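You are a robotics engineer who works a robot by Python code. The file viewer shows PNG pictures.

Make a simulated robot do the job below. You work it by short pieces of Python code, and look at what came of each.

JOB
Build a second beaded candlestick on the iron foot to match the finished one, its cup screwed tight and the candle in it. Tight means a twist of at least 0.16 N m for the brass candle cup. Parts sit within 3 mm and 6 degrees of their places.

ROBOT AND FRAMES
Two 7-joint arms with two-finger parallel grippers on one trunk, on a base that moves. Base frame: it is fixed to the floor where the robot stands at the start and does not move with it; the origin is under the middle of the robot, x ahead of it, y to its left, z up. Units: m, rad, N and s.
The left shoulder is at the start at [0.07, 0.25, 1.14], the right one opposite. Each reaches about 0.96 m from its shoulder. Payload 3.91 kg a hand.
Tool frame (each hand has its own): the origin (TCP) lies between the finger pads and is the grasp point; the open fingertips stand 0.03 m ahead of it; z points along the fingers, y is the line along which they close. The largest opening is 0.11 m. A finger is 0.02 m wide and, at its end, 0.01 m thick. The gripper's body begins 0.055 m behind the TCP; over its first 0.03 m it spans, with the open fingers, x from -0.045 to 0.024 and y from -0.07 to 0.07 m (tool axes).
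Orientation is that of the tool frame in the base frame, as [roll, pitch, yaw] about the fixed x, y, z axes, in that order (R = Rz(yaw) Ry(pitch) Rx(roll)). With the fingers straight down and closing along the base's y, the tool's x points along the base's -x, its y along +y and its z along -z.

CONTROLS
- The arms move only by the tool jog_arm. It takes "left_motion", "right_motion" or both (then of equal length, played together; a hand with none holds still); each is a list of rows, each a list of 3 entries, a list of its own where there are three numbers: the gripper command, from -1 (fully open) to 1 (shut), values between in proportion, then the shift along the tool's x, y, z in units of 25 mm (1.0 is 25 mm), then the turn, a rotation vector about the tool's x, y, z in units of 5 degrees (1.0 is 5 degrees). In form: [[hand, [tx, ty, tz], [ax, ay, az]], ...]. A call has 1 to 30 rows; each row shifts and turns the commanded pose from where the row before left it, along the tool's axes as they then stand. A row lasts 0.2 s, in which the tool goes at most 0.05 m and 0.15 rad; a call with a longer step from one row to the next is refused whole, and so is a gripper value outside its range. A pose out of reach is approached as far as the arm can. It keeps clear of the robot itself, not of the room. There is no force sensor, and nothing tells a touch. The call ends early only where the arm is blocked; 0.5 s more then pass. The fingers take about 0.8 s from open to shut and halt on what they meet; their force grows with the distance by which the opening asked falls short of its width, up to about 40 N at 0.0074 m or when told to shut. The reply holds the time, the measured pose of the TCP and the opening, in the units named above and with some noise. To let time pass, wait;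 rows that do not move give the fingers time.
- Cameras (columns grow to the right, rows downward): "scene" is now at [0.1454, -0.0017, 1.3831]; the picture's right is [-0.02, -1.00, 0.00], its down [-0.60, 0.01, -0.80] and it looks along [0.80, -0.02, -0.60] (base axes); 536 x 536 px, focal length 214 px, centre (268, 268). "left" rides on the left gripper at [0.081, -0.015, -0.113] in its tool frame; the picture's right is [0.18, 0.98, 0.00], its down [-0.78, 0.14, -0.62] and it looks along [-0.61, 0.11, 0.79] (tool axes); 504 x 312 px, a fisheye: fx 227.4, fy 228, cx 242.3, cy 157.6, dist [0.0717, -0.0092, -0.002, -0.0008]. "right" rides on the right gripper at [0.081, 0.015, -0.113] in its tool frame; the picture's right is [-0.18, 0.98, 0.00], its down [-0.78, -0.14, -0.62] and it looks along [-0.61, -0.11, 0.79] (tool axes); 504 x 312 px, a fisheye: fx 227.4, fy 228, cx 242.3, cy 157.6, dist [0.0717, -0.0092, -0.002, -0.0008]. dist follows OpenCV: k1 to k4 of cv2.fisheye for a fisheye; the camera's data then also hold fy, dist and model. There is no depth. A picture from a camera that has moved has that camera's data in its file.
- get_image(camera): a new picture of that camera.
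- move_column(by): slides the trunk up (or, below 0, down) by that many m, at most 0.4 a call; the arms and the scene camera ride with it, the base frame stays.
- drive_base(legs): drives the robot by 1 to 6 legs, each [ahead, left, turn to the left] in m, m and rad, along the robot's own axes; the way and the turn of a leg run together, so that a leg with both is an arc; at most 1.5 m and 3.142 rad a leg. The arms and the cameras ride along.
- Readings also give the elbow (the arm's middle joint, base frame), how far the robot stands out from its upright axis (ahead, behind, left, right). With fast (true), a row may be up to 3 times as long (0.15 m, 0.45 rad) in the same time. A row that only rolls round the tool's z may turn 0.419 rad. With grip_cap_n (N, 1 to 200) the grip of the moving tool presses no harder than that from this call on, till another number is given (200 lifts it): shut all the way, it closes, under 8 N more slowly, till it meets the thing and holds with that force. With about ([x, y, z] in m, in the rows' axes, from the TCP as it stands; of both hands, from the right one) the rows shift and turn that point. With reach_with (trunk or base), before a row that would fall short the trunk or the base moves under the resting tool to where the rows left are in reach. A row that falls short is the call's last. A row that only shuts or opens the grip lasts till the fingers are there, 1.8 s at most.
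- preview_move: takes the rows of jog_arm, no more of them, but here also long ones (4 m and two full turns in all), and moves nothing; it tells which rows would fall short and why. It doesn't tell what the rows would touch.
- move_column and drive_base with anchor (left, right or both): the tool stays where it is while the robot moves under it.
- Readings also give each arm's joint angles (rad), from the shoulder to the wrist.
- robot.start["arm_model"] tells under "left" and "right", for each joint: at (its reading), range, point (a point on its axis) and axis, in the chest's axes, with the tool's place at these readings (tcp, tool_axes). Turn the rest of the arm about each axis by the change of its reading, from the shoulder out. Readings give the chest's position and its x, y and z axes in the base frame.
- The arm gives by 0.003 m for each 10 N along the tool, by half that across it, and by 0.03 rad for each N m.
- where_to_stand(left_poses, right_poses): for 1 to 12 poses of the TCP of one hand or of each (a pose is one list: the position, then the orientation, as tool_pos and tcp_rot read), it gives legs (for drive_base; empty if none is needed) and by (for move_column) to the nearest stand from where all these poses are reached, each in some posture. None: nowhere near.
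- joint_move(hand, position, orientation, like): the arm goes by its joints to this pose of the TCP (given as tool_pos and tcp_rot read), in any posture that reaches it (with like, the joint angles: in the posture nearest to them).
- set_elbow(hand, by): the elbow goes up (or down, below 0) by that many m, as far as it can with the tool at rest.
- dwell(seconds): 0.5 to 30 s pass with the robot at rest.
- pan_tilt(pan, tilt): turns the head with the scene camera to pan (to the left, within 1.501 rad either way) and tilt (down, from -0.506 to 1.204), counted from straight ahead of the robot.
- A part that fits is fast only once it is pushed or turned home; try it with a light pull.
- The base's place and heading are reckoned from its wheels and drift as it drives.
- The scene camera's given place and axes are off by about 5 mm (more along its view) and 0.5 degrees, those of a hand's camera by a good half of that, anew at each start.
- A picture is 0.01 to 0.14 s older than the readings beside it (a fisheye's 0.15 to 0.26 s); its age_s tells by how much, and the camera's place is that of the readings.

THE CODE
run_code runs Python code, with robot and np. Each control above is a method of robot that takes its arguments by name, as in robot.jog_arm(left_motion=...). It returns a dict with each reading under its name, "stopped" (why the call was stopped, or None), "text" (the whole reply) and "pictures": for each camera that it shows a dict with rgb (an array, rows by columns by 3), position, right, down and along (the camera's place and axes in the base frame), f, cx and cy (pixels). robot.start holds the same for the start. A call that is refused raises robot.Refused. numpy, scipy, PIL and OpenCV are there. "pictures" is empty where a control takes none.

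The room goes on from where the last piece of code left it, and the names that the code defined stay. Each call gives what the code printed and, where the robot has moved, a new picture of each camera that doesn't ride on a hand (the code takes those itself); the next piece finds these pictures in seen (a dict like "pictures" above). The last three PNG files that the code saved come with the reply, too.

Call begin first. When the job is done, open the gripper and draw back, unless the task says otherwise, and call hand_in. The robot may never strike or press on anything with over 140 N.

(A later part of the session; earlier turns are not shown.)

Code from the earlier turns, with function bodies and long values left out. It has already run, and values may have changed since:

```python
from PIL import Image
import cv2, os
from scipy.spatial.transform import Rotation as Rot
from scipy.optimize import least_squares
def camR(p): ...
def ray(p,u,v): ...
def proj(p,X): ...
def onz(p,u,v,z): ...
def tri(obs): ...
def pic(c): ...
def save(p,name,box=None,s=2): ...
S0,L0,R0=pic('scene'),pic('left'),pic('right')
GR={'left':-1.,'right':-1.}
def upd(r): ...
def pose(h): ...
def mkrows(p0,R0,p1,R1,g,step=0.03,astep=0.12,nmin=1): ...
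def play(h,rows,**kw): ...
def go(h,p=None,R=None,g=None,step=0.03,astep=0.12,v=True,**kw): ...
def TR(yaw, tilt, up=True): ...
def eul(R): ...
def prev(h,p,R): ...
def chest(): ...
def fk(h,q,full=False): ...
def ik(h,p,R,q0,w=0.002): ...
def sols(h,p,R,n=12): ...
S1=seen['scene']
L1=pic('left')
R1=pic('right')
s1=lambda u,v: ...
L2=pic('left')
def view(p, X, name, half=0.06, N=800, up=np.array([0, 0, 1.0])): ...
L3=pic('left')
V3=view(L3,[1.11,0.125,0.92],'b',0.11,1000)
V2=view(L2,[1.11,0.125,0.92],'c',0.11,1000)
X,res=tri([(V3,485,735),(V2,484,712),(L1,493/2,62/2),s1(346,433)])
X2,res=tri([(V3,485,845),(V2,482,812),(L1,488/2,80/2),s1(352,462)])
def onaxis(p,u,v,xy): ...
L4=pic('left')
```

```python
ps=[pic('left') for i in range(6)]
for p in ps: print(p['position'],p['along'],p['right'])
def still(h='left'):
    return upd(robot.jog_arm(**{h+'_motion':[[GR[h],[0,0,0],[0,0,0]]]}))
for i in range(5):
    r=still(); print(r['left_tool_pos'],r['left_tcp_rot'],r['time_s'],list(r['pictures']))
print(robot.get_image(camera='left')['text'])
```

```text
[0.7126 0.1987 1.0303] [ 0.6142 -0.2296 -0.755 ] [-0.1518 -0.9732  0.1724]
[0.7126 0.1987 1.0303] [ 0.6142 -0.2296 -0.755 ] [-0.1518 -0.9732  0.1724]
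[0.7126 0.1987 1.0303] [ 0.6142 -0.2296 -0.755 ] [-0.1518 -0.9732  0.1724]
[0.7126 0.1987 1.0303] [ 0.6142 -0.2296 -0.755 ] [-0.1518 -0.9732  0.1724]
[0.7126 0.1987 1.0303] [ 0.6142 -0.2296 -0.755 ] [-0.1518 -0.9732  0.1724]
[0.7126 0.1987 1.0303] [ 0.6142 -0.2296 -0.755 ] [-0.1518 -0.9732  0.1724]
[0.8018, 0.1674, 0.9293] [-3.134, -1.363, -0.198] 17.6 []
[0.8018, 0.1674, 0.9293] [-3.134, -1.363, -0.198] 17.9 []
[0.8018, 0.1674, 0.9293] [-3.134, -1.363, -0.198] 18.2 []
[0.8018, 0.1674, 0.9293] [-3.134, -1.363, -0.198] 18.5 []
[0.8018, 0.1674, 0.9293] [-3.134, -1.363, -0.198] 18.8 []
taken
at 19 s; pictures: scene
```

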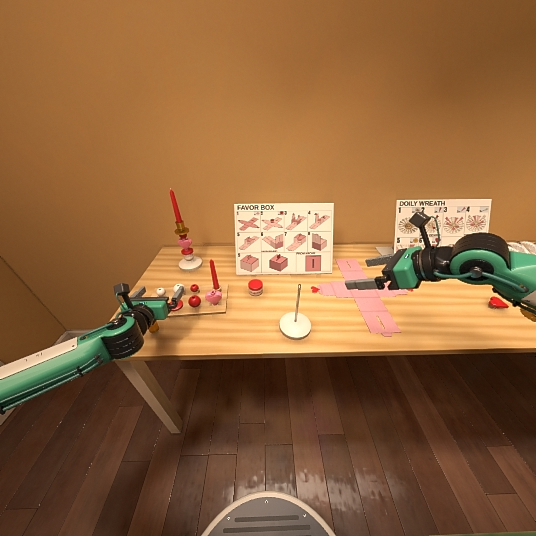

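```python
def snap(h):
    p=pic(h); p['tp'],p['tR']=pose(h); p['hand']=h; return p
def roll(R,deg): return R@Rot.from_euler('z',deg,degrees=True).as_matrix()
CAL=[snap('left')]
for p,R in [([0.78,0.15,0.93],TR(-11,35)),([0.86,0.14,0.93],TR(-11,35)),([0.85,0.2,0.93],TR(-55,25)),([0.88,0.24,0.95],TR(-75,25)),([0.82,0.2,0.97],roll(TR(-30,30),-30)),([0.82,0.14,1.0],roll(TR(-11,40),30)),([0.78,0.11,0.96],TR(20,25)),([0.76,0.14,0.92],TR(-5,8))]:
    t=prev('left',p,R)
    if 'every row' not in t: print(t); continue
    go('left',p,R); robot.dwell(seconds=0.5); still(); CAL.append(snap('left'))
for c in CAL:
    print(c['tR'].T@(c['position']-c['tp']), c['tR'].T@c['along'], c['tR'].T@c['right'])
def sheet(ps,name,cols=3):
    ims=[p['rgb'] for p in ps]
    while len(ims)%cols: ims.append(ims[0]*0)
    Image.fromarray(np.vstack([np.hstack(ims[i:i+cols]) for i in range(0,len(ims),cols)])).save(name+'.png')
sheet(CAL,'a')
```

```text
left at [0.7785 0.1509 0.9307] err mm [-1.5  0.9  0.7] deg [-0.1  0.1 -0.5] open 0.1096
left at [0.8602 0.1398 0.9288] err mm [ 0.2 -0.2 -1.2] deg [0.1 0.1 0.2] open 0.1096
left at [0.8493 0.2012 0.9304] err mm [-0.7  1.2  0.4] deg [ 0. -0.  0.] open 0.1096
left at [0.8802 0.2402 0.9489] err mm [ 0.2  0.2 -1.1] deg [-0.   0.1  0.3] open 0.1096
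left at [0.8183 0.1988 0.9707] err mm [-1.7 -1.2  0.7] deg [-0.1 -0.2 -0.3] open 0.1096
left at [0.82   0.1394 0.9988] err mm [ 0.  -0.6 -1.2] deg [ 0.5  0.2 -0. ] open 0.1096
left at [0.7798 0.1103 0.9606] err mm [-0.2  0.3  0.6] deg [-0.2  0.  -0.3] open 0.1096
left at [0.7597 0.1388 0.9207] err mm [-0.3 -1.2  0.7] deg [-0.  -0.4  0.3] open 0.1096
[ 0.0796 -0.0139 -0.1124] [-0.6051  0.1107  0.7884] [ 0.1776  0.984  -0.0018]
[ 0.0815 -0.0145 -0.1129] [-0.6044  0.1059  0.7896] [0.177  0.9842 0.0034]
[ 0.0806 -0.0153 -0.1132] [-0.6053  0.1093  0.7885] [0.1788 0.9839 0.0008]
[ 0.0821 -0.0141 -0.1137] [-0.6052  0.1096  0.7886] [0.1787 0.9839 0.0003]
[ 0.0821 -0.0139 -0.1121] [-0.605   0.1112  0.7885] [ 0.1773  0.9842 -0.0029]
[ 0.0807 -0.0154 -0.113 ] [-0.6045  0.1089  0.7892] [0.1779 0.9841 0.0005]
[ 0.0818 -0.0145 -0.1138] [-0.6049  0.1102  0.7886] [ 0.178   0.9841 -0.0009]
[ 0.081  -0.0133 -0.114 ] [-0.6039  0.1091  0.7895] [ 0.1777  0.984  -0.0001]
[ 0.079  -0.0147 -0.1125] [-0.6039  0.1114  0.7893] [ 0.1781  0.984  -0.0026]
at 41 s; pictures: scene, a.png
```

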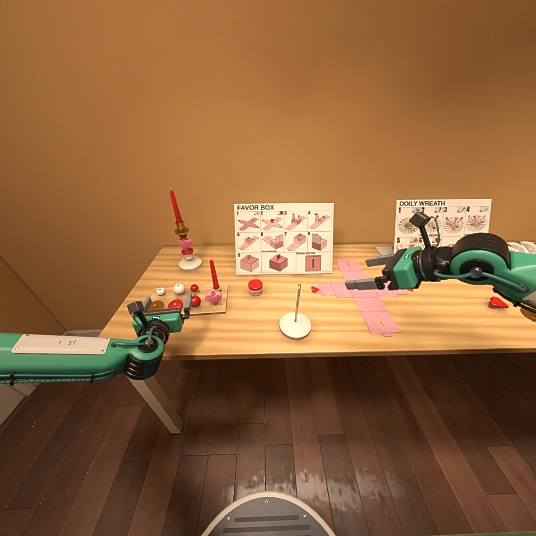

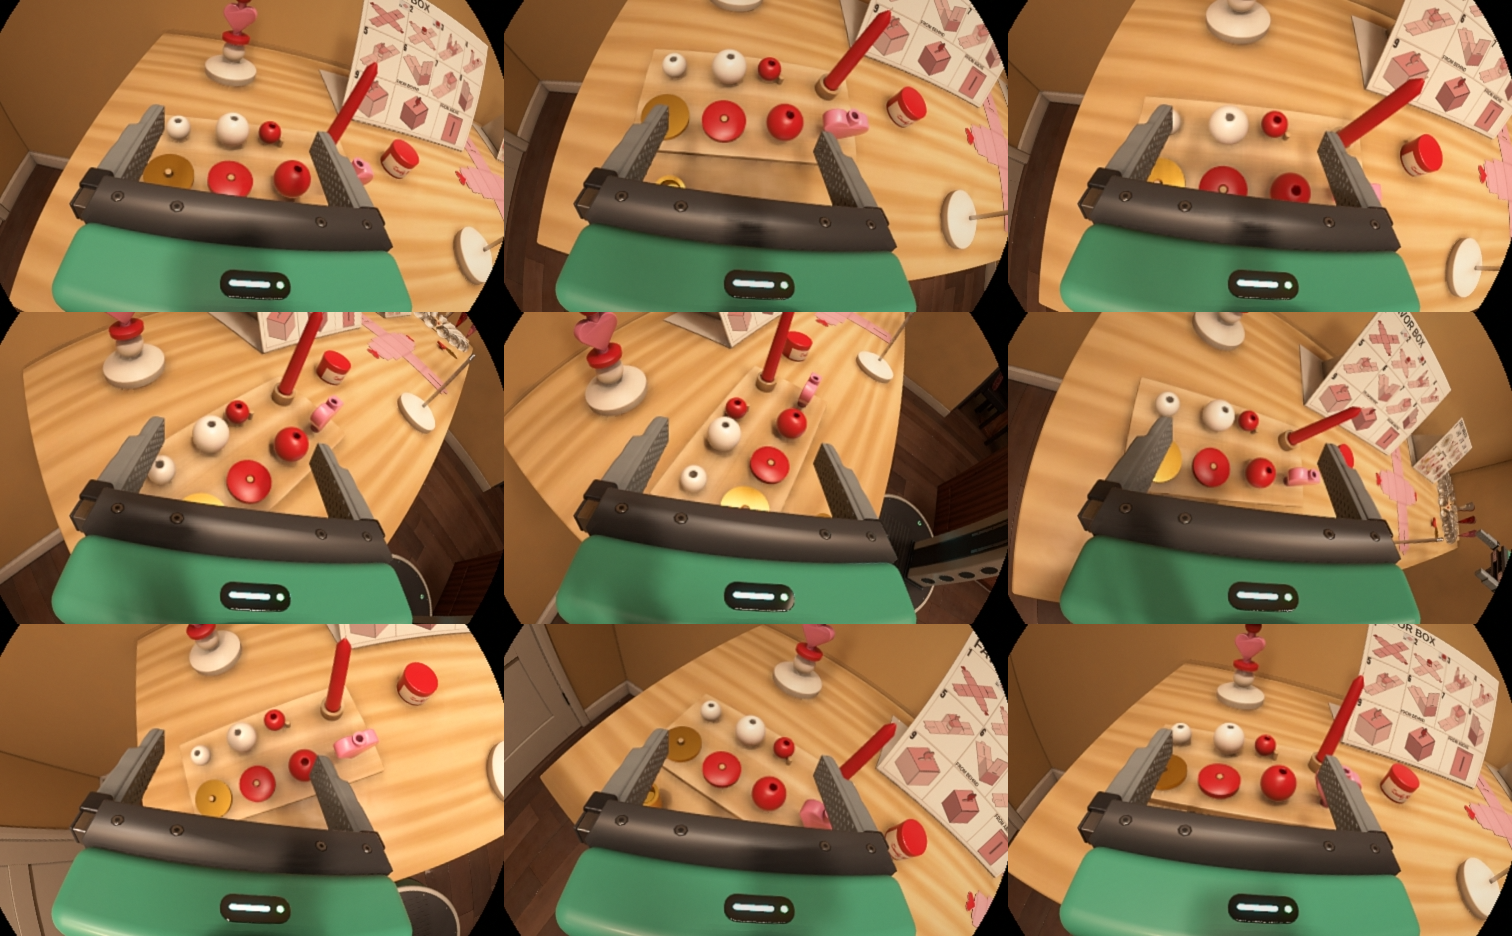

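```python
from scipy.ndimage import map_coordinates, gaussian_filter
def rays(p,uv):
    uv=np.asarray(uv,float); x=(uv[:,0]-p['cx'])/p['f']; y=(uv[:,1]-p['cy'])/p.get('fy',p['f'])
    if p.get('model')=='fisheye':
        td=np.hypot(x,y); k=p['dist']; t=td.copy()
        for i in range(8):
            t=t-(t*(1+k[0]*t**2+k[1]*t**4+k[2]*t**6+k[3]*t**8)-td)/(1+3*k[0]*t**2+5*k[1]*t**4+7*k[2]*t**6+9*k[3]*t**8)
        return np.c_[x/td*np.sin(t),y/td*np.sin(t),np.cos(t)]
    d=np.c_[x,y,np.ones(len(x))]; return d/np.linalg.norm(d,axis=1)[:,None]
def sph_curve(p,C,r,n=48):
    o=np.array(p['position']); a=C-o; D=np.linalg.norm(a); a=a/D
    e1=np.cross(a,[0.3,0.9,0.1]);e1/=np.linalg.norm(e1);e2=np.cross(a,e1); t=np.linspace(0,2*np.pi,n,endpoint=False)
    s=r/D
    return o+D*(np.sqrt(1-s*s)*a+s*(np.cos(t)[:,None]*e1+np.sin(t)[:,None]*e2))
def circ(C,r,n=48,ax=np.array([0,0,1.])):
    e1=np.cross(ax,[0.3,0.9,0.1]);e1/=np.linalg.norm(e1);e2=np.cross(ax,e1); t=np.linspace(0,2*np.pi,n,endpoint=False)
    return np.array(C)+r*(np.cos(t)[:,None]*e1+np.sin(t)[:,None]*e2)
def edges(p,P,W=4,thr=6,closed=True):
    uv=proj(p,P); tg=(np.roll(uv,-1,0)-np.roll(uv,1,0)) if closed else np.gradient(uv,axis=0)
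    tg/=np.linalg.norm(tg,axis=1)[:,None]; nr=np.c_[tg[:,1],-tg[:,0]]
    s=np.arange(-W,W+.01,.1); Q=uv[:,None]+nr[:,None]*s[None,:,None]
    if '_g' not in p: p['_g']=gaussian_filter(p['rgb'].astype(float),(0.6,0.6,0))
    prof=np.stack([map_coordinates(p['_g'][...,c],[Q[...,1],Q[...,0]],order=3,mode='nearest') for c in range(3)],-1)
    g=np.linalg.norm(np.gradient(prof,axis=1),axis=2)*10
    i=g.argmax(1); ok=(g.max(1)>thr)&(i>2)&(i<len(s)-3)
    E=Q[np.arange(len(uv)),i]; H,Wd=p['rgb'].shape[:2]
    ok&=(E[:,0]>2)&(E[:,0]<Wd-3)&(E[:,1]>2)&(E[:,1]<H-3)
    return E[ok]
DC={'left':np.zeros(6),'right':np.zeros(6)}
def cor(p,d=None):
    d=DC[p['hand']] if d is None else d
    q=dict(p); R=camR(p); R2=R@Rot.from_rotvec(d[3:]).as_matrix()
    q['position']=np.array(p['position'])+R@d[:3]; q['right'],q['down'],q['along']=R2.T
    return q
def sres(p,E,C,r):
    d=rays(p,E)@camR(p).T; a=C-p['position']; D=np.linalg.norm(a)
    return (np.arccos(np.clip(d@a/D,-1,1))-np.arcsin(r/D))*p['f']
off=[(0,0),(504,0),(1008,0),(0,312),(504,312),(1008,312),(0,624),(504,624),(1008,624)]
man={'bw':{0:(233,129),1:(729,67),2:(1228,125),3:(210,434),4:(724,435),5:(1218,416),6:(242,738),7:(751,731),8:(1228,739)},
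'sr':{0:(270,132),1:(769,69),2:(1274,124),3:(237,411),4:(736,408),5:(1249,421),6:(274,720),7:(783,747),8:(1265,745)},
'br':{0:(292,178),1:(785,121),3:(291,444),4:(792,423),5:(1261,473),7:(769,793),8:(1278,783)},
'sw':{0:(178,127),1:(674,65),4:(693,478),5:(1167,404),6:(200,755),7:(710,711)}}
SP={}
for k,m in man.items():
    X,res=tri([(CAL[i],u-off[i][0],v-off[i][1]) for i,(u,v) in m.items()]); SP[k]=np.r_[X,0.021 if k[0]=='b' else 0.015]; print(k,X,np.abs(res).max())
keys=list(SP)
for it,W in enumerate([4,2.5,2]):
    ob=[(i,k,edges(cor(CAL[i]),sph_curve(cor(CAL[i]),SP[k][:3],SP[k][3]),W)) for k in keys for i in man[k]]
    def f(x):
        cs=[cor(c,x[:6]) for c in CAL]
        return np.concatenate([sres(cs[i],E,x[6+4*keys.index(k):9+4*keys.index(k)],x[9+4*keys.index(k)]) for i,k,E in ob]+[x[:3]/0.003*.3,x[3:6]/0.005*.3])
    s=least_squares(f,np.r_[DC['left'],np.concatenate([SP[k] for k in keys])],loss='soft_l1',f_scale=0.3,x_scale=0.001)
    DC['left']=s.x[:6]
    for j,k in enumerate(keys): SP[k]=s.x[6+4*j:10+4*j]
    print(DC['left'],np.median(np.abs(s.fun)))
print(SP)
for i,k,E in ob:
    c=cor(CAL[i]); s=least_squares(lambda x:sres(c,E,x,SP[k][3]),SP[k][:3],loss='soft_l1',f_scale=0.3,x_scale=0.001)
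    print(k,i,np.round(proj(c,s.x)-proj(c,SP[k][:3]),2),end='; ')
```

```text
bw [0.9236 0.1438 0.8283] 1.5
sr [0.9264 0.0896 0.8235] 1.5
br [0.8446 0.0828 0.8295] 1.1
sw [0.933  0.214  0.8237] 1.2
[ 0.0048 -0.0028  0.0045 -0.0022 -0.0107  0.0037] 0.26834669245908593
[ 0.0051 -0.0031  0.0052 -0.0028 -0.0113  0.0038] 0.23673010781278303
[ 0.0051 -0.0031  0.0053 -0.0026 -0.0111  0.0034] 0.21747269906770833
{'bw': array([0.922 , 0.1417, 0.8358, 0.0195]), 'sr': array([0.9261, 0.0889, 0.8249, 0.0153]), 'br': array([0.8457, 0.0827, 0.8314, 0.0211]), 'sw': array([0.9316, 0.2102, 0.8295, 0.0138])}
bw 0 [ 0.05 -0.19]; bw 1 [-0.08 -0.01]; bw 2 [-0.17  0.19]; bw 3 [-0.3  -0.08]; bw 4 [0.15 0.14]; bw 5 [-0.27 -0.35]; bw 6 [0.36 0.15]; bw 7 [0.34 0.08]; bw 8 [ 0.1  -0.24]; sr 0 [-0.17 -0.17]; sr 1 [-0.1   0.04]; sr 2 [-0.28  0.17]; sr 3 [ 0.07 -0.63]; sr 4 [ 0.11 -0.21]; sr 5 [ 0.09 -0.1 ]; sr 6 [-0.15  0.03]; sr 7 [0.32 0.29]; sr 8 [-0.    0.34]; br 0 [-0.08 -0.63]; br 1 [-0.4   0.28]; br 3 [ 0.08 -0.08]; br 4 [0.13 0.08]; br 5 [-0.2   0.14]; br 7 [0.36 0.06]; br 8 [ 0.16 -0.05]; sw 0 [0.29 0.11]; sw 1 [-0.21 -0.04]; sw 4 [ 0.44 -0.04]; sw 5 [-0.37 -0.42]; sw 6 [-0.3  -0.19]; sw 7 [0.23 0.22];
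at 41 s; pictures: none, as the robot has not moved
```

```python
# point features by patch matching in plane-rectified views
def planeview(p,C,e1,e2,half,N):
    s=(np.arange(N)-(N-1)/2)/N*2*half
    P=np.array(C)+s[None,:,None]*e1+s[:,None,None]*e2
    m=proj(p,P).astype(np.float32)
    return cv2.remap(p['rgb'],m[...,0],m[...,1],cv2.INTER_CUBIC),P
ims=[]
for c in CAL:
    im,_=planeview(cor(c),[0.925,0.09,0.825],np.array([-0.19,-0.98,0]),np.array([-0.98,0.19,0]),0.04,400); ims.append({'rgb':im})
sheet(ims,'a')
ims=[]
for c in CAL:
    ims.append(view(cor(c),[0.925,0.085,0.822],None,0.035,400))
sheet(ims,'b')
```

```text
at 41 s; pictures: a.png, b.png
```

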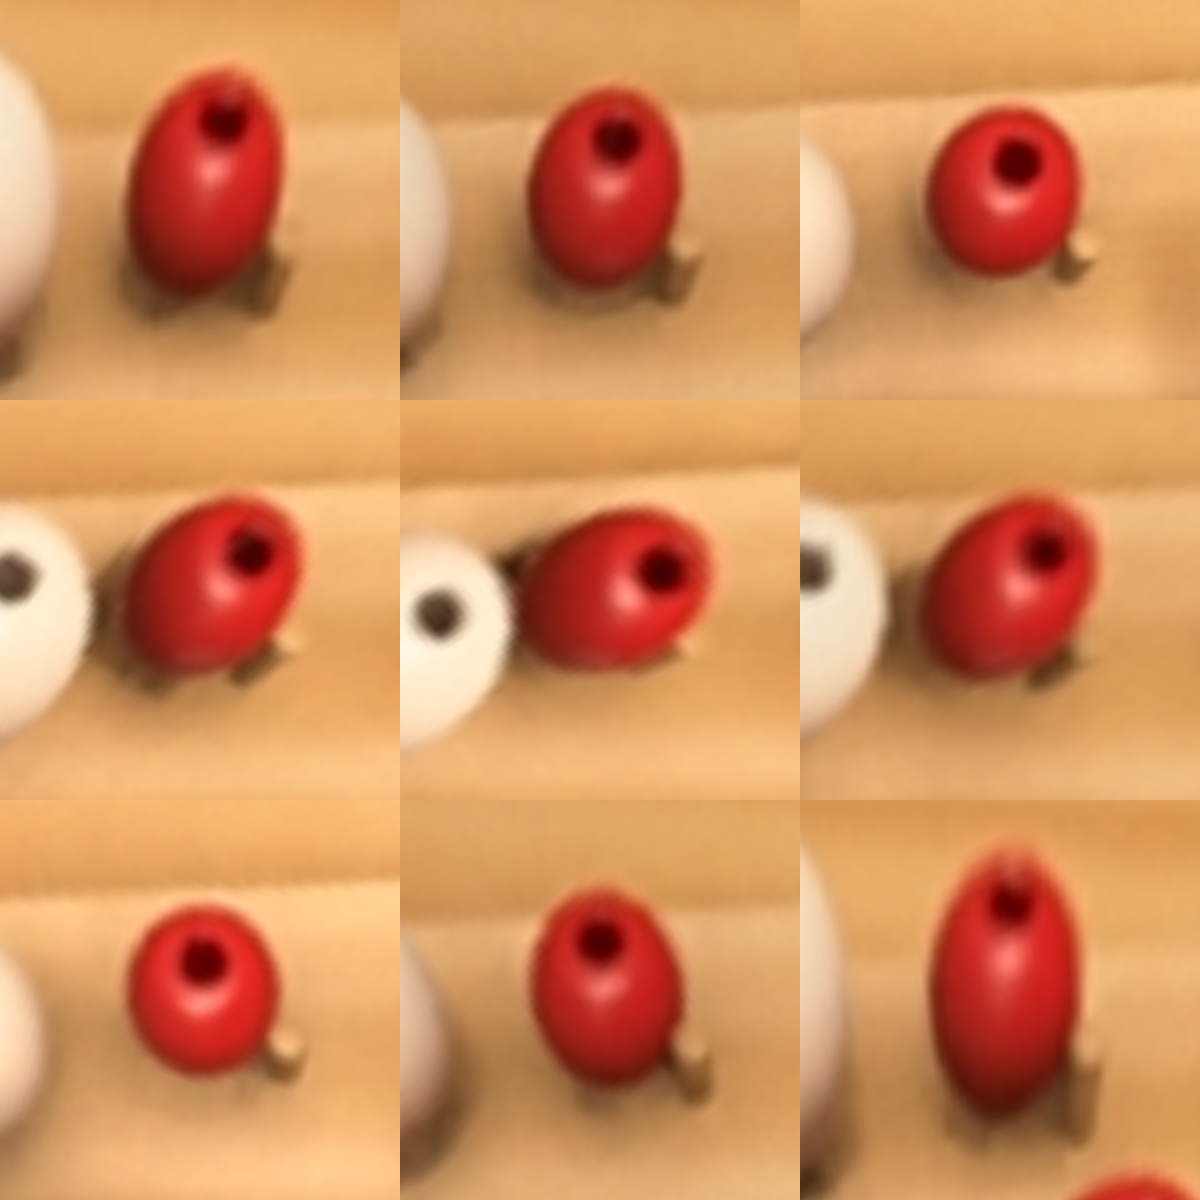

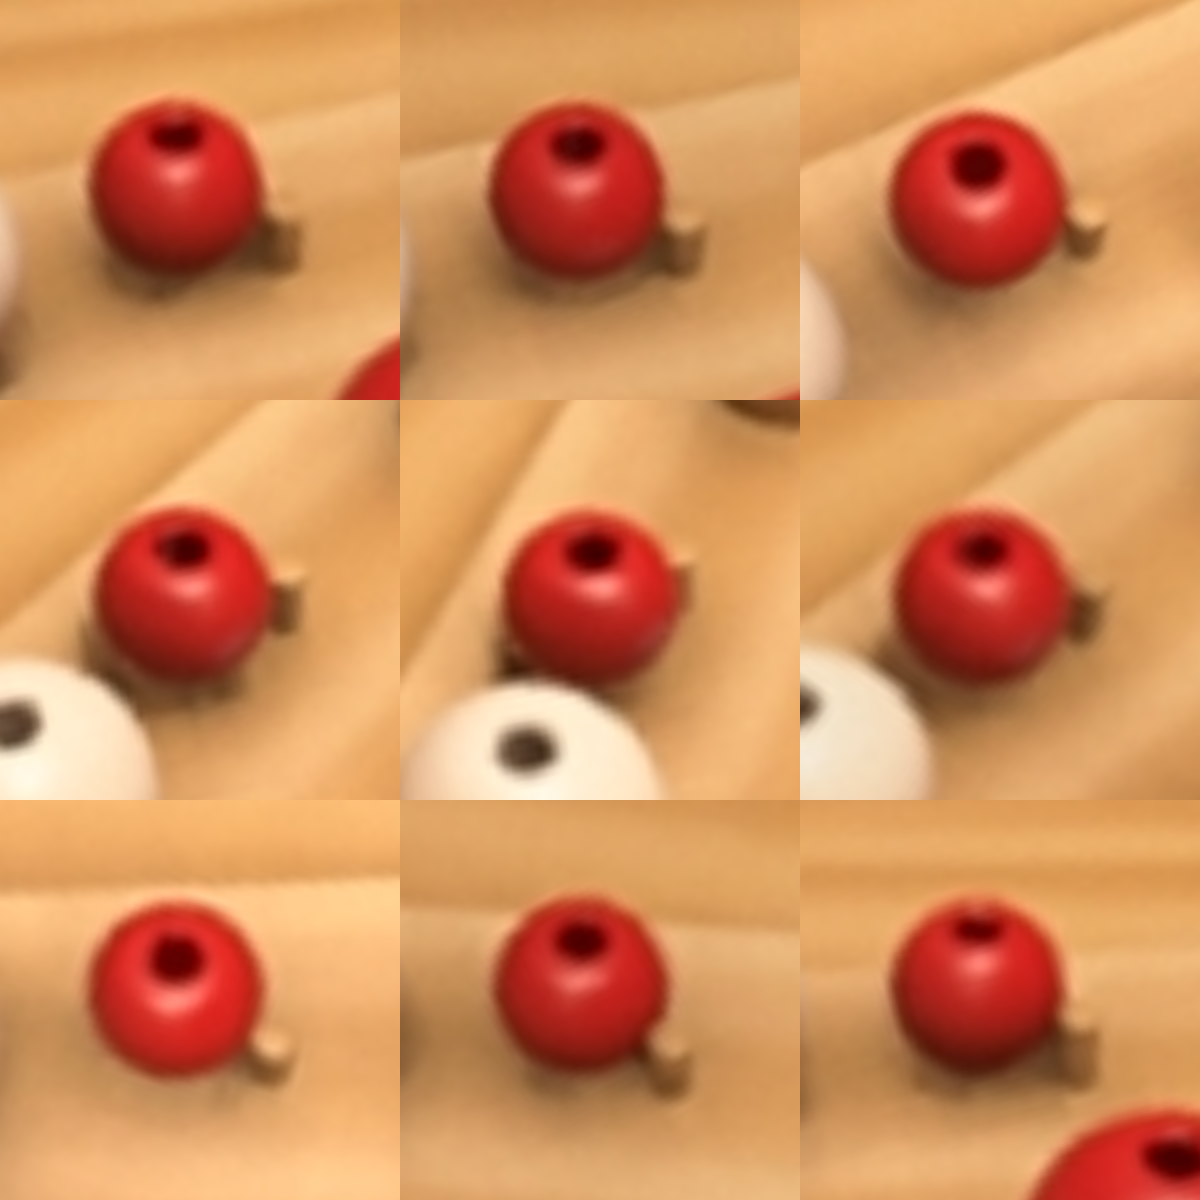

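```python
EX,EY=np.array([1.,0,0]),np.array([0,1.,0])
def blob(p,C,half=0.008,dark=True,ch=0,e1=EX,e2=EY,it=2,ret=False):
    # centroid of the dark (or bright) blob near C in the plane through C
    C=np.array(C,float)
    for k in range(it):
        im,P=planeview(p,C,e1,e2,half,80); g=im[...,ch].astype(float)
        if not dark: g=-g
        rr=np.linalg.norm(P-C,axis=2); ins=rr<half*0.95
        lo=np.percentile(g[ins],3); hi=np.median(g[ins&(rr>half*0.75)])
        m=((g<(lo+hi)/2)&ins).astype(np.uint8)
        n,lab,st,ce=cv2.connectedComponentsWithStats(m)
        if n<2: return None
        j=1+np.argmax(st[1:,4]); C=P[lab==j].mean(0); dia=2*np.sqrt(st[j,4]/np.pi)*2*half/80
    return (proj(p,C),C,dia) if ret else proj(p,C)
sift=cv2.SIFT_create(contrastThreshold=0.02)
def feats(p):
    g=cv2.resize(cv2.cvtColor(p['rgb'],cv2.COLOR_RGB2GRAY),None,fx=2,fy=2,interpolation=cv2.INTER_CUBIC)
    k,d=sift.detectAndCompute(g,None); uv=(np.array([a.pt for a in k])-0.25+0.5)/2-0.5
    return uv,d
def tracks(C,tol=2.5):
    F=[feats(c) for c in C]; bf=cv2.BFMatcher(); par={}
    def find(a):
        while par.setdefault(a,a)!=a: a=par[a]
        return a
    for i in range(len(C)):
        for j in range(i):
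            ci,cj=cor(C[i]),cor(C[j])
            for m,n in bf.knnMatch(F[i][1],F[j][1],k=2):
                if m.distance<0.7*n.distance:
                    a,b=F[i][0][m.queryIdx],F[j][0][m.trainIdx]
                    if np.linalg.norm(a-b)<2: continue
                    X,res=tri([(ci,*a),(cj,*b)])
                    if np.abs(res).max()<tol and 0.12<np.linalg.norm(X-ci['position'])<1.0 and X[2]>0.75: par[find((i,m.queryIdx))]=find((j,m.trainIdx))
    G={}
    for a in list(par): G.setdefault(find(a),[]).append(a)
    T=[]
    for g in G.values():
        if len(g)>=3 and len(set(i for i,_ in g))==len(g):
            t=[(i,F[i][0][k]) for i,k in g]; X,res=tri([(cor(C[i]),*uv) for i,uv in t])
            if np.abs(res).max()<tol: T.append(t)
    return T
T=tracks(CAL); print(len(T),np.bincount([len(t) for t in T]))
HT=[]
for k,h in dict(bw=0.851,sr=0.8385,br=0.851,sw=0.8385).items():
    t=[(i,blob(cor(CAL[i]),[*SP[k][:2],h],0.008)) for i in man[k]]
    X,res=tri([(cor(CAL[i]),*uv) for i,uv in t]); print(k,X,np.array(res).T); HT.append(t)
def triv(cs,t):
    A=np.zeros((3,3));b=np.zeros(3)
    for i,dc in t:
        d=cs[i][1]@dc; M=np.eye(3)-np.outer(d,d);A+=M;b+=M@cs[i][0]
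    X=np.linalg.solve(A,b); out=[]
    for i,dc in t:
        c=cs[i][1].T@(X-cs[i][0]); out.append(np.cross(c/np.linalg.norm(c),dc)*228)
    return X,np.concatenate(out)
def calib(C,TT,percam=False):
    TD=[[(i,rays(C[i],[uv])[0]) for i,uv in t] for t in TT]; base=[(np.array(c['position']),camR(c)) for c in C]
    def f(x):
        Rd=Rot.from_rotvec(x[3:6]).as_matrix(); cs=[(o+R@x[:3],R@Rd) for o,R in base]; ex=[]
        if percam:
            e=x[6:].reshape(-1,6); cs=[(o+e[i,:3],Rot.from_rotvec(e[i,3:]).as_matrix()@R) for i,(o,R) in enumerate(cs)]; ex=[(e/[.0006,.0006,.0006,.002,.002,.002]*.3).ravel()]
        return np.concatenate([triv(cs,t)[1] for t in TD]+[x[:3]/0.003*.3,x[3:6]/0.005*.3]+ex)
    s=least_squares(f,np.zeros(6+6*len(C)*percam),loss='soft_l1',f_scale=0.3,x_scale=0.001,max_nfev=15)
    print(s.x[:6],'med',np.median(np.abs(s.fun)),'sd',np.sqrt(np.diag(np.linalg.inv(s.jac.T@s.jac)))[:6]*.3)
    return s.x
x=calib(CAL,T+HT*3)
```

```text
380 [  0   0   0 229  81  45  22   3]
bw [0.9227 0.1418 0.8515] [[ 0.1 -0.  -0.   0.1 -0.5  0.   0.4 -0.2  0. ]
 [ 0.   0.1  0.   0.2 -0.1  0.3  0.1 -0.1 -0.4]]
sr [0.9258 0.0887 0.8374] [[ 0.2  0.   0.3  0.1 -0.3  0.   0.2 -0.3  0.1]
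 [ 0.  -0.1 -0.1  0.4  0.2  0.1  0.  -0.2 -0.3]]
br [0.8454 0.0825 0.8503] [[ 0.2  0.3  0.  -0.3  0.  -0.7 -0.3]
 [ 0.5 -0.1 -0.1 -0.5 -0.2  0.2 -0. ]]
sw [0.9321 0.2102 0.8388] [[-0.3  0.2 -0.6  0.2  0.3 -0.2]
 [-0.2  0.1 -0.1  0.6  0.1 -0.3]]
[ 0.002  -0.0019  0.0011  0.0006  0.0017 -0.005 ] med 0.1137774705253769 sd [0.0002 0.0002 0.0003 0.0004 0.0005 0.0004]
at 41 s; pictures: none, as the robot has not moved
```

```python
DC['left']=x[:6]
PT={}
for k,t in zip(['bw','sr','br','sw'],HT):
    X,res=tri([(cor(CAL[i]),*uv) for i,uv in t]); PT[k]=X; print(k,X,np.abs(res).max(), [round(blob(cor(CAL[i]),X,0.008,ret=True)[2]*1000,1) for i,_ in t])
def mt(m,C=CAL):
    return tri([(cor(C[i]),u-off[i][0],v-off[i][1]) for i,(u,v) in m.items()])
print('disc',mt({0:(231,177),1:(724,118),2:(1223,189),3:(249,481),4:(770,465),5:(1213,466),6:(257,783),7:(721,766),8:(1220,776)}))
print('pan',mt({0:(169,172),6:(212,798),7:(681,742)}))
print('heart',mt({1:(856,117),3:(336,401),4:(816,378),5:(1315,477),6:(360,739)}))
print('candle',mt({0:(374,64),1:(888,12),2:(1421,81),5:(1359,410),6:(345,640),7:(894,724),8:(1360,677)}))
CR=[]
for p,R in [([0.62,-0.33,1.02],TR(45,35)),([0.62,-0.33,0.95],TR(55,15)),([0.68,-0.36,0.95],TR(85,15)),([0.66,-0.32,1.05],roll(TR(70,40),30)),([0.66,-0.34,1.02],roll(TR(50,25),-30)),([0.58,-0.28,0.97],TR(20,15)),([0.72,-0.33,1.0],TR(30,15)),([0.76,-0.25,1.07],TR(40,30)),([0.64,-0.32,1.07],TR(60,15))]:
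    t=prev('right',p,R)
    if 'every row' not in t: print(t); continue
    go('right',p,R); robot.dwell(seconds=0.5); still('right'); CR.append(snap('right'))
sheet(CR,'a')
```

```text
bw [0.9233 0.1423 0.8517] 0.7 [np.float64(8.3), np.float64(8.6), np.float64(8.9), np.float64(8.5), np.float64(8.1), np.float64(8.4), np.float64(9.1), np.float64(8.5), np.float64(7.9)]
sr [0.9266 0.0881 0.838 ] 0.6 [np.float64(8.2), np.float64(8.4), np.float64(8.9), np.float64(8.3), np.float64(8.4), np.float64(7.9), np.float64(8.8), np.float64(8.2), np.float64(7.8)]
br [0.8451 0.0819 0.8514] 0.7 [np.float64(8.6), np.float64(8.9), np.float64(8.4), np.float64(7.9), np.float64(8.4), np.float64(9.1), np.float64(8.3)]
sw [0.9325 0.2114 0.8382] 1.0 [np.float64(8.3), np.float64(8.6), np.float64(8.9), np.float64(9.0), np.float64(8.6), np.float64(7.9)]
disc (array([0.8543, 0.1515, 0.8241]), [array([-1.2,  0.7]), array([0.5, 1.1]), array([ 0. , -0.2]), array([ 0.4, -1.7]), array([-0.3, -2.1]), array([-0.2,  0.1]), array([-1.2,  0.2]), array([-0.1,  0.7]), array([-1.1,  0.5])])
pan (array([0.8634, 0.2188, 0.823 ]), [array([-0.1,  0.3]), array([0.3, 0. ]), array([ 0. , -0.5])])
heart (array([0.8335, 0.0123, 0.8723]), [array([0.4, 0.2]), array([-0.3,  0.7]), array([ 0.8, -0.2]), array([-0.4, -1.5]), array([0.4, 0.5])])
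candle (array([0.9057, 0.0033, 0.9594]), [array([ 1. , -0.5]), array([0.1, 1.1]), array([ 0.6, -0.4]), array([-0.4, -1. ]), array([-1.1,  0. ]), array([-1.4,  1.1]), array([ 0.9, -0.5])])
right at [ 0.6213 -0.3312  1.021 ] err mm [ 1.3 -1.2  1. ] deg [ 0.   0.2 -0.4] open 0.1098
right at [ 0.6189 -0.3308  0.9507] err mm [-1.1 -0.8  0.7] deg [ 0.  -0.3  0.4] open 0.1098
right at [ 0.6805 -0.3605  0.9496] err mm [ 0.5 -0.5 -0.4] deg [-0.1  0.1 -0.1] open 0.1098
right at [ 0.6616 -0.3176  1.05  ] err mm [1.6 2.4 0. ] deg [-0.3  0.  -0.5] open 0.1098
right at [ 0.6585 -0.3419  1.0202] err mm [-1.5 -1.9  0.2] deg [0.2 0.  0.3] open 0.1098
right at [ 0.5801 -0.2806  0.9698] err mm [ 0.1 -0.6 -0.2] deg [-0.1  0.2  0.2] open 0.1098
right at [ 0.7227 -0.329   1.0013] err mm [2.7 1.  1.3] deg [ 0.1  0.2 -0.1] open 0.1098
right at [ 0.7569 -0.249   1.0672] err mm [-3.1  1.  -2.8] deg [-0.3 -0.1  0. ] open 0.1098
right at [ 0.6413 -0.3206  1.0699] err mm [ 1.3 -0.6 -0.1] deg [-0.  -0.   0.2] open 0.1098
at 62 s; pictures: scene, a.png
```

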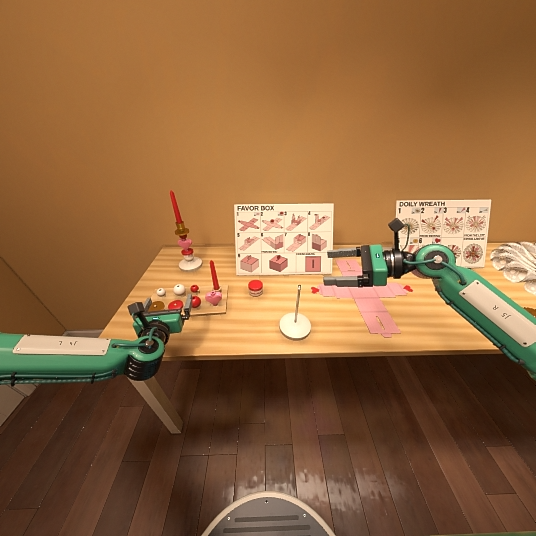

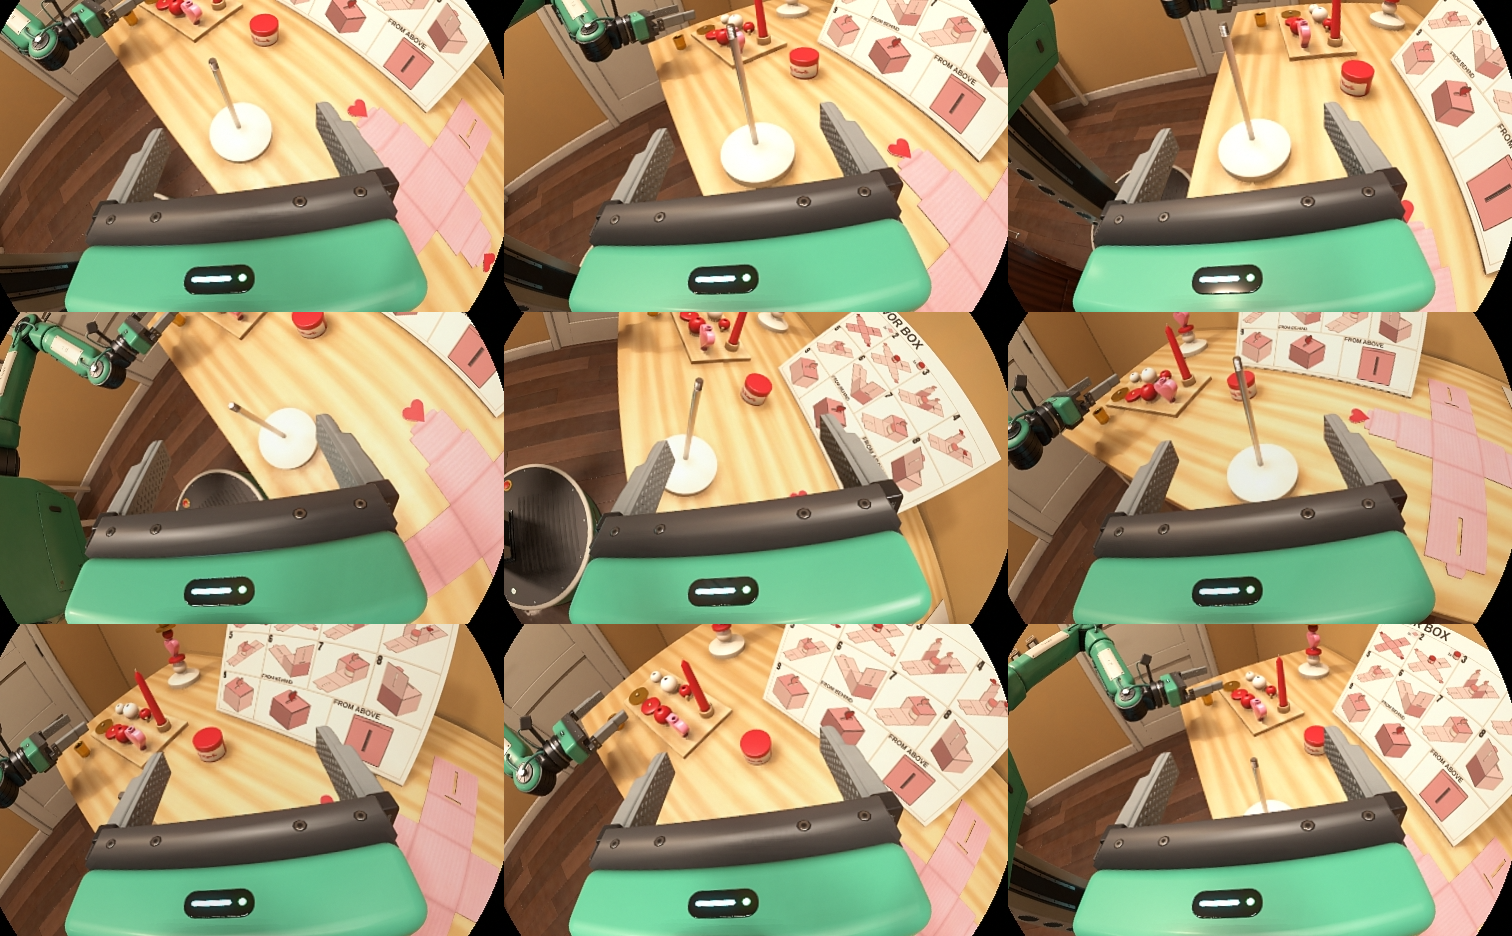

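```python
TRr=tracks(CR,3); print(len(TRr))
xr=calib(CR,TRr); DC['right']=xr[:6]
print('tip',mt({0:(212,60),1:(731,28),2:(1224,28),3:(232,406),4:(698,381),5:(1237,359),8:(1254,760)},CR))
print('bot',mt({0:(238,126),1:(755,141),2:(1252,137),3:(285,435),4:(686,460),5:(1260,463)},CR))
ims=[view(cor(CR[i]),[0.679,-0.238,0.975],None,0.02,400) for i in [0,1,2,3,4,5]]
sheet(ims,'a')
view(cor(CR[1]),[0.679,-0.238,0.89],'b',0.12,900);
```

```text
595
[ 0.0019 -0.001  -0.0006 -0.0014  0.0082  0.0033] med 0.1353959262707638 sd [0.0002 0.0002 0.0002 0.0003 0.0003 0.0003]
tip (array([ 0.6832, -0.2399,  0.9837]), [array([0.2, 0.7]), array([ 0.6, -0.4]), array([-0.7, -2.3]), array([ 0.2, -0.8]), array([1.6, 0.1]), array([-0.5,  2.1]), array([-0.7,  0.8])])
bot (array([ 0.6831, -0.2416,  0.8308]), [array([ 0.5, -0.5]), array([1.6, 0.9]), array([-0.4,  1.1]), array([-1.7,  0.7]), array([ 0.2, -2.6]), array([0.9, 0.6])])
at 62 s; pictures: a.png, b.png
```

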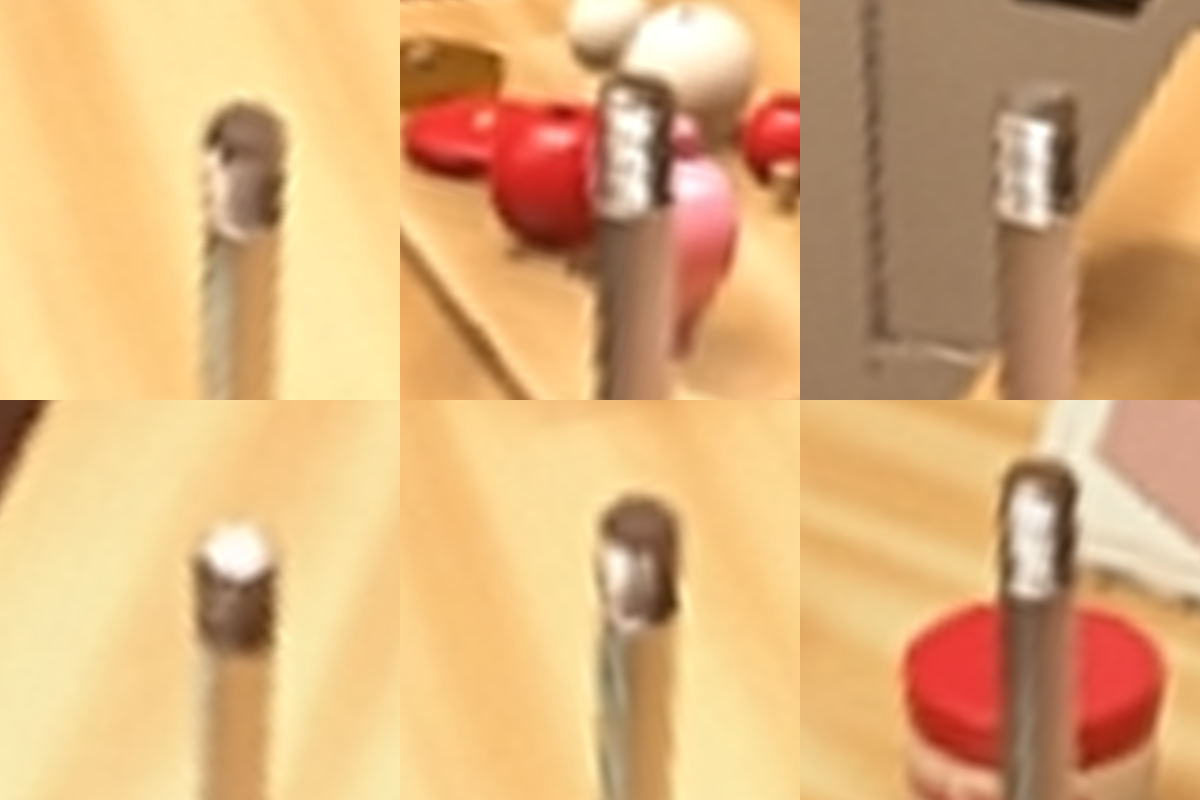

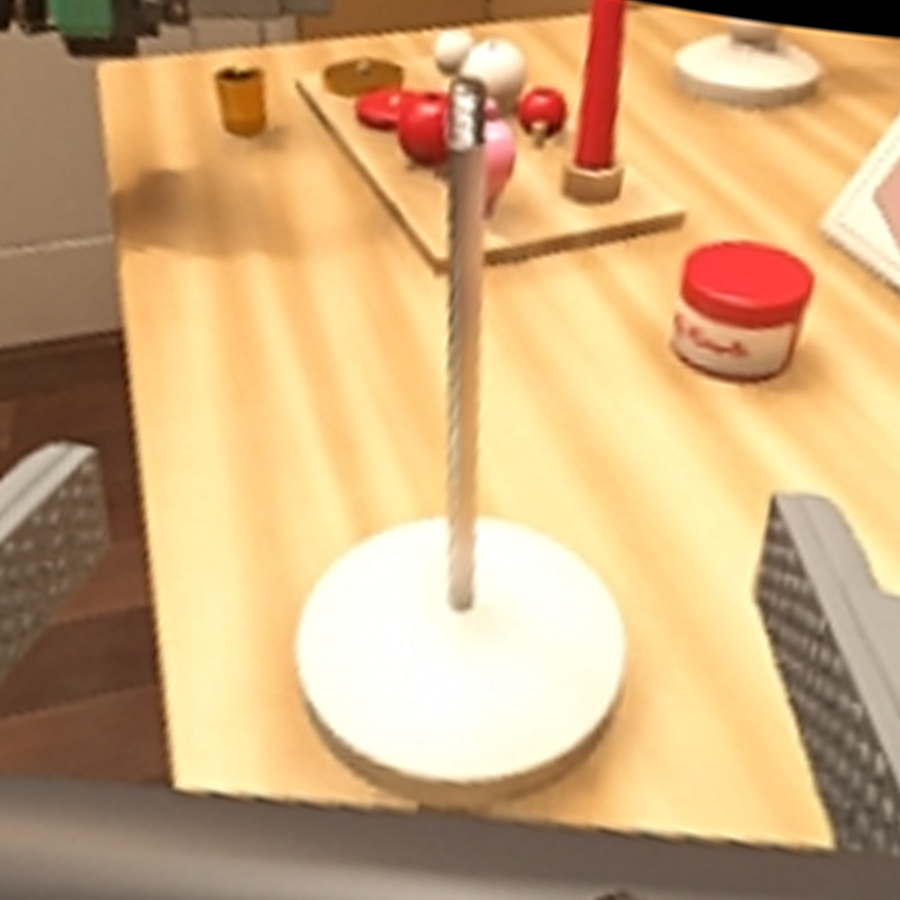

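```python
def cyl_edges(p,A,B,r,W=2.5,n=30,thr=6):
    o=np.array(p['position']); ax=(B-A)/np.linalg.norm(B-A); s=np.cross(ax,A-o); s/=np.linalg.norm(s)
    t=np.linspace(0,1,n)[:,None]
    return [edges(p,A+t*(B-A)+sg*r*s,W,thr,closed=False) for sg in (1,-1)]
def cyl_res(p,EE,A,B,r):
    o=np.array(p['position']); ax=(B-A)/np.linalg.norm(B-A); out=[]
    for sg,E in zip((1,-1),EE):
        if len(E)==0: continue
        d=rays(p,E)@camR(p).T; n=np.cross(ax,d); n/=np.linalg.norm(n,axis=1)[:,None]
        out.append((-(n@(A-o))-sg*r)*1000)
    return np.concatenate(out) if out else np.zeros(0)
def fitcyl(cs,A,B,r,vert=False,Ws=(3,2,1.5)):
    A=np.array(A,float);B=np.array(B,float)
    for W in Ws:
        EE=[cyl_edges(c,A,B,r,W) for c in cs]
        def un(x):
            return np.array([x[0],x[1],A[2]]),(np.array([x[0],x[1],B[2]]) if vert else np.array([x[2],x[3],B[2]])),x[4]
        s=least_squares(lambda x:np.concatenate([cyl_res(c,E,*un(x)) for c,E in zip(cs,EE)]),[A[0],A[1],B[0],B[1],r],loss='soft_l1',f_scale=0.2,x_scale=0.001)
        A,B,r=un(s.x)
    print('A',A,'B',B,'dia',round(r*2000,2),'per view',[round(float(np.median(cyl_res(c,[E[0],[]],A,B,r))+np.median(cyl_res(c,[[],E[1]],A,B,r)))/2,2) for c,E in zip(cs,EE)])
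    return A,B,r
cs=[cor(CR[i]) for i in range(6)]
RA,RB,rr=fitcyl(cs,[0.683,-0.241,0.87],[0.683,-0.240,0.968],0.0037)
def circ_res(p,E,C,r):
    d=rays(p,E)@camR(p).T; o=np.array(p['position']); P=o+d*((C[2]-o[2])/d[:,2])[:,None]
    return (np.linalg.norm(P[:,:2]-C[:2],axis=1)-r)*1000
def fitcirc(cs,C,r,Ws=(4,2.5,1.5),fixz=False,fixr=False,thr=6):
    C=np.array(C,float)
    for W in Ws:
        EE=[edges(c,circ(C,r,64),W,thr) for c in cs]
        un=lambda x:(np.array([x[0],x[1],C[2] if fixz else x[2]]),r if fixr else x[3])
        s=least_squares(lambda x:np.concatenate([circ_res(c,E,*un(x)) for c,E in zip(cs,EE)]),np.r_[C,r],loss='cauchy',f_scale=0.3,x_scale=0.001)
        C,r=un(s.x)
    print('C',C,'dia',round(r*2000,2),'med',round(np.median(np.abs(s.fun)),2))
    return C,r
FC,fr=fitcirc(cs,[0.683,-0.241,0.815],0.051)
def overlay(p,X,half,curves,N=500):
    V=view(p,X,None,half,N); im=V['rgb'].copy()
    for P in curves:
        for u,v in proj(V,np.atleast_2d(P)): cv2.circle(im,(int(round(u)),int(round(v))),1,(0,255,255) ,-1)
    return {'rgb':im}
sheet([overlay(c,FC,0.07,[circ(FC,fr),circ([*FC[:2],0.80],fr),circ([*RA[:2],0.831],rr,12)],400) for c in cs],'a')
sheet([overlay(c,[*RB[:2],0.98],0.015,[circ([*RB[:2],0.985],rr,24)],400) for c in cs],'b')
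# cross-check with left camera
sheet([overlay(cor(c),[*RB[:2],0.90],0.12,[circ([*RB[:2],0.985],rr,8),circ(FC,fr)],500) for c in [CAL[3],CAL[4],CAL[5]]],'c')
```

```text
A [ 0.6829 -0.2398  0.87  ] B [ 0.6827 -0.2397  0.968 ] dia 7.55 per view [-0.06, 0.81, -0.04, -0.26, 0.32, -0.44]
C [ 0.6824 -0.2406  0.8154] dia 103.02 med 0.63
at 62 s; pictures: a.png, b.png, c.png
```

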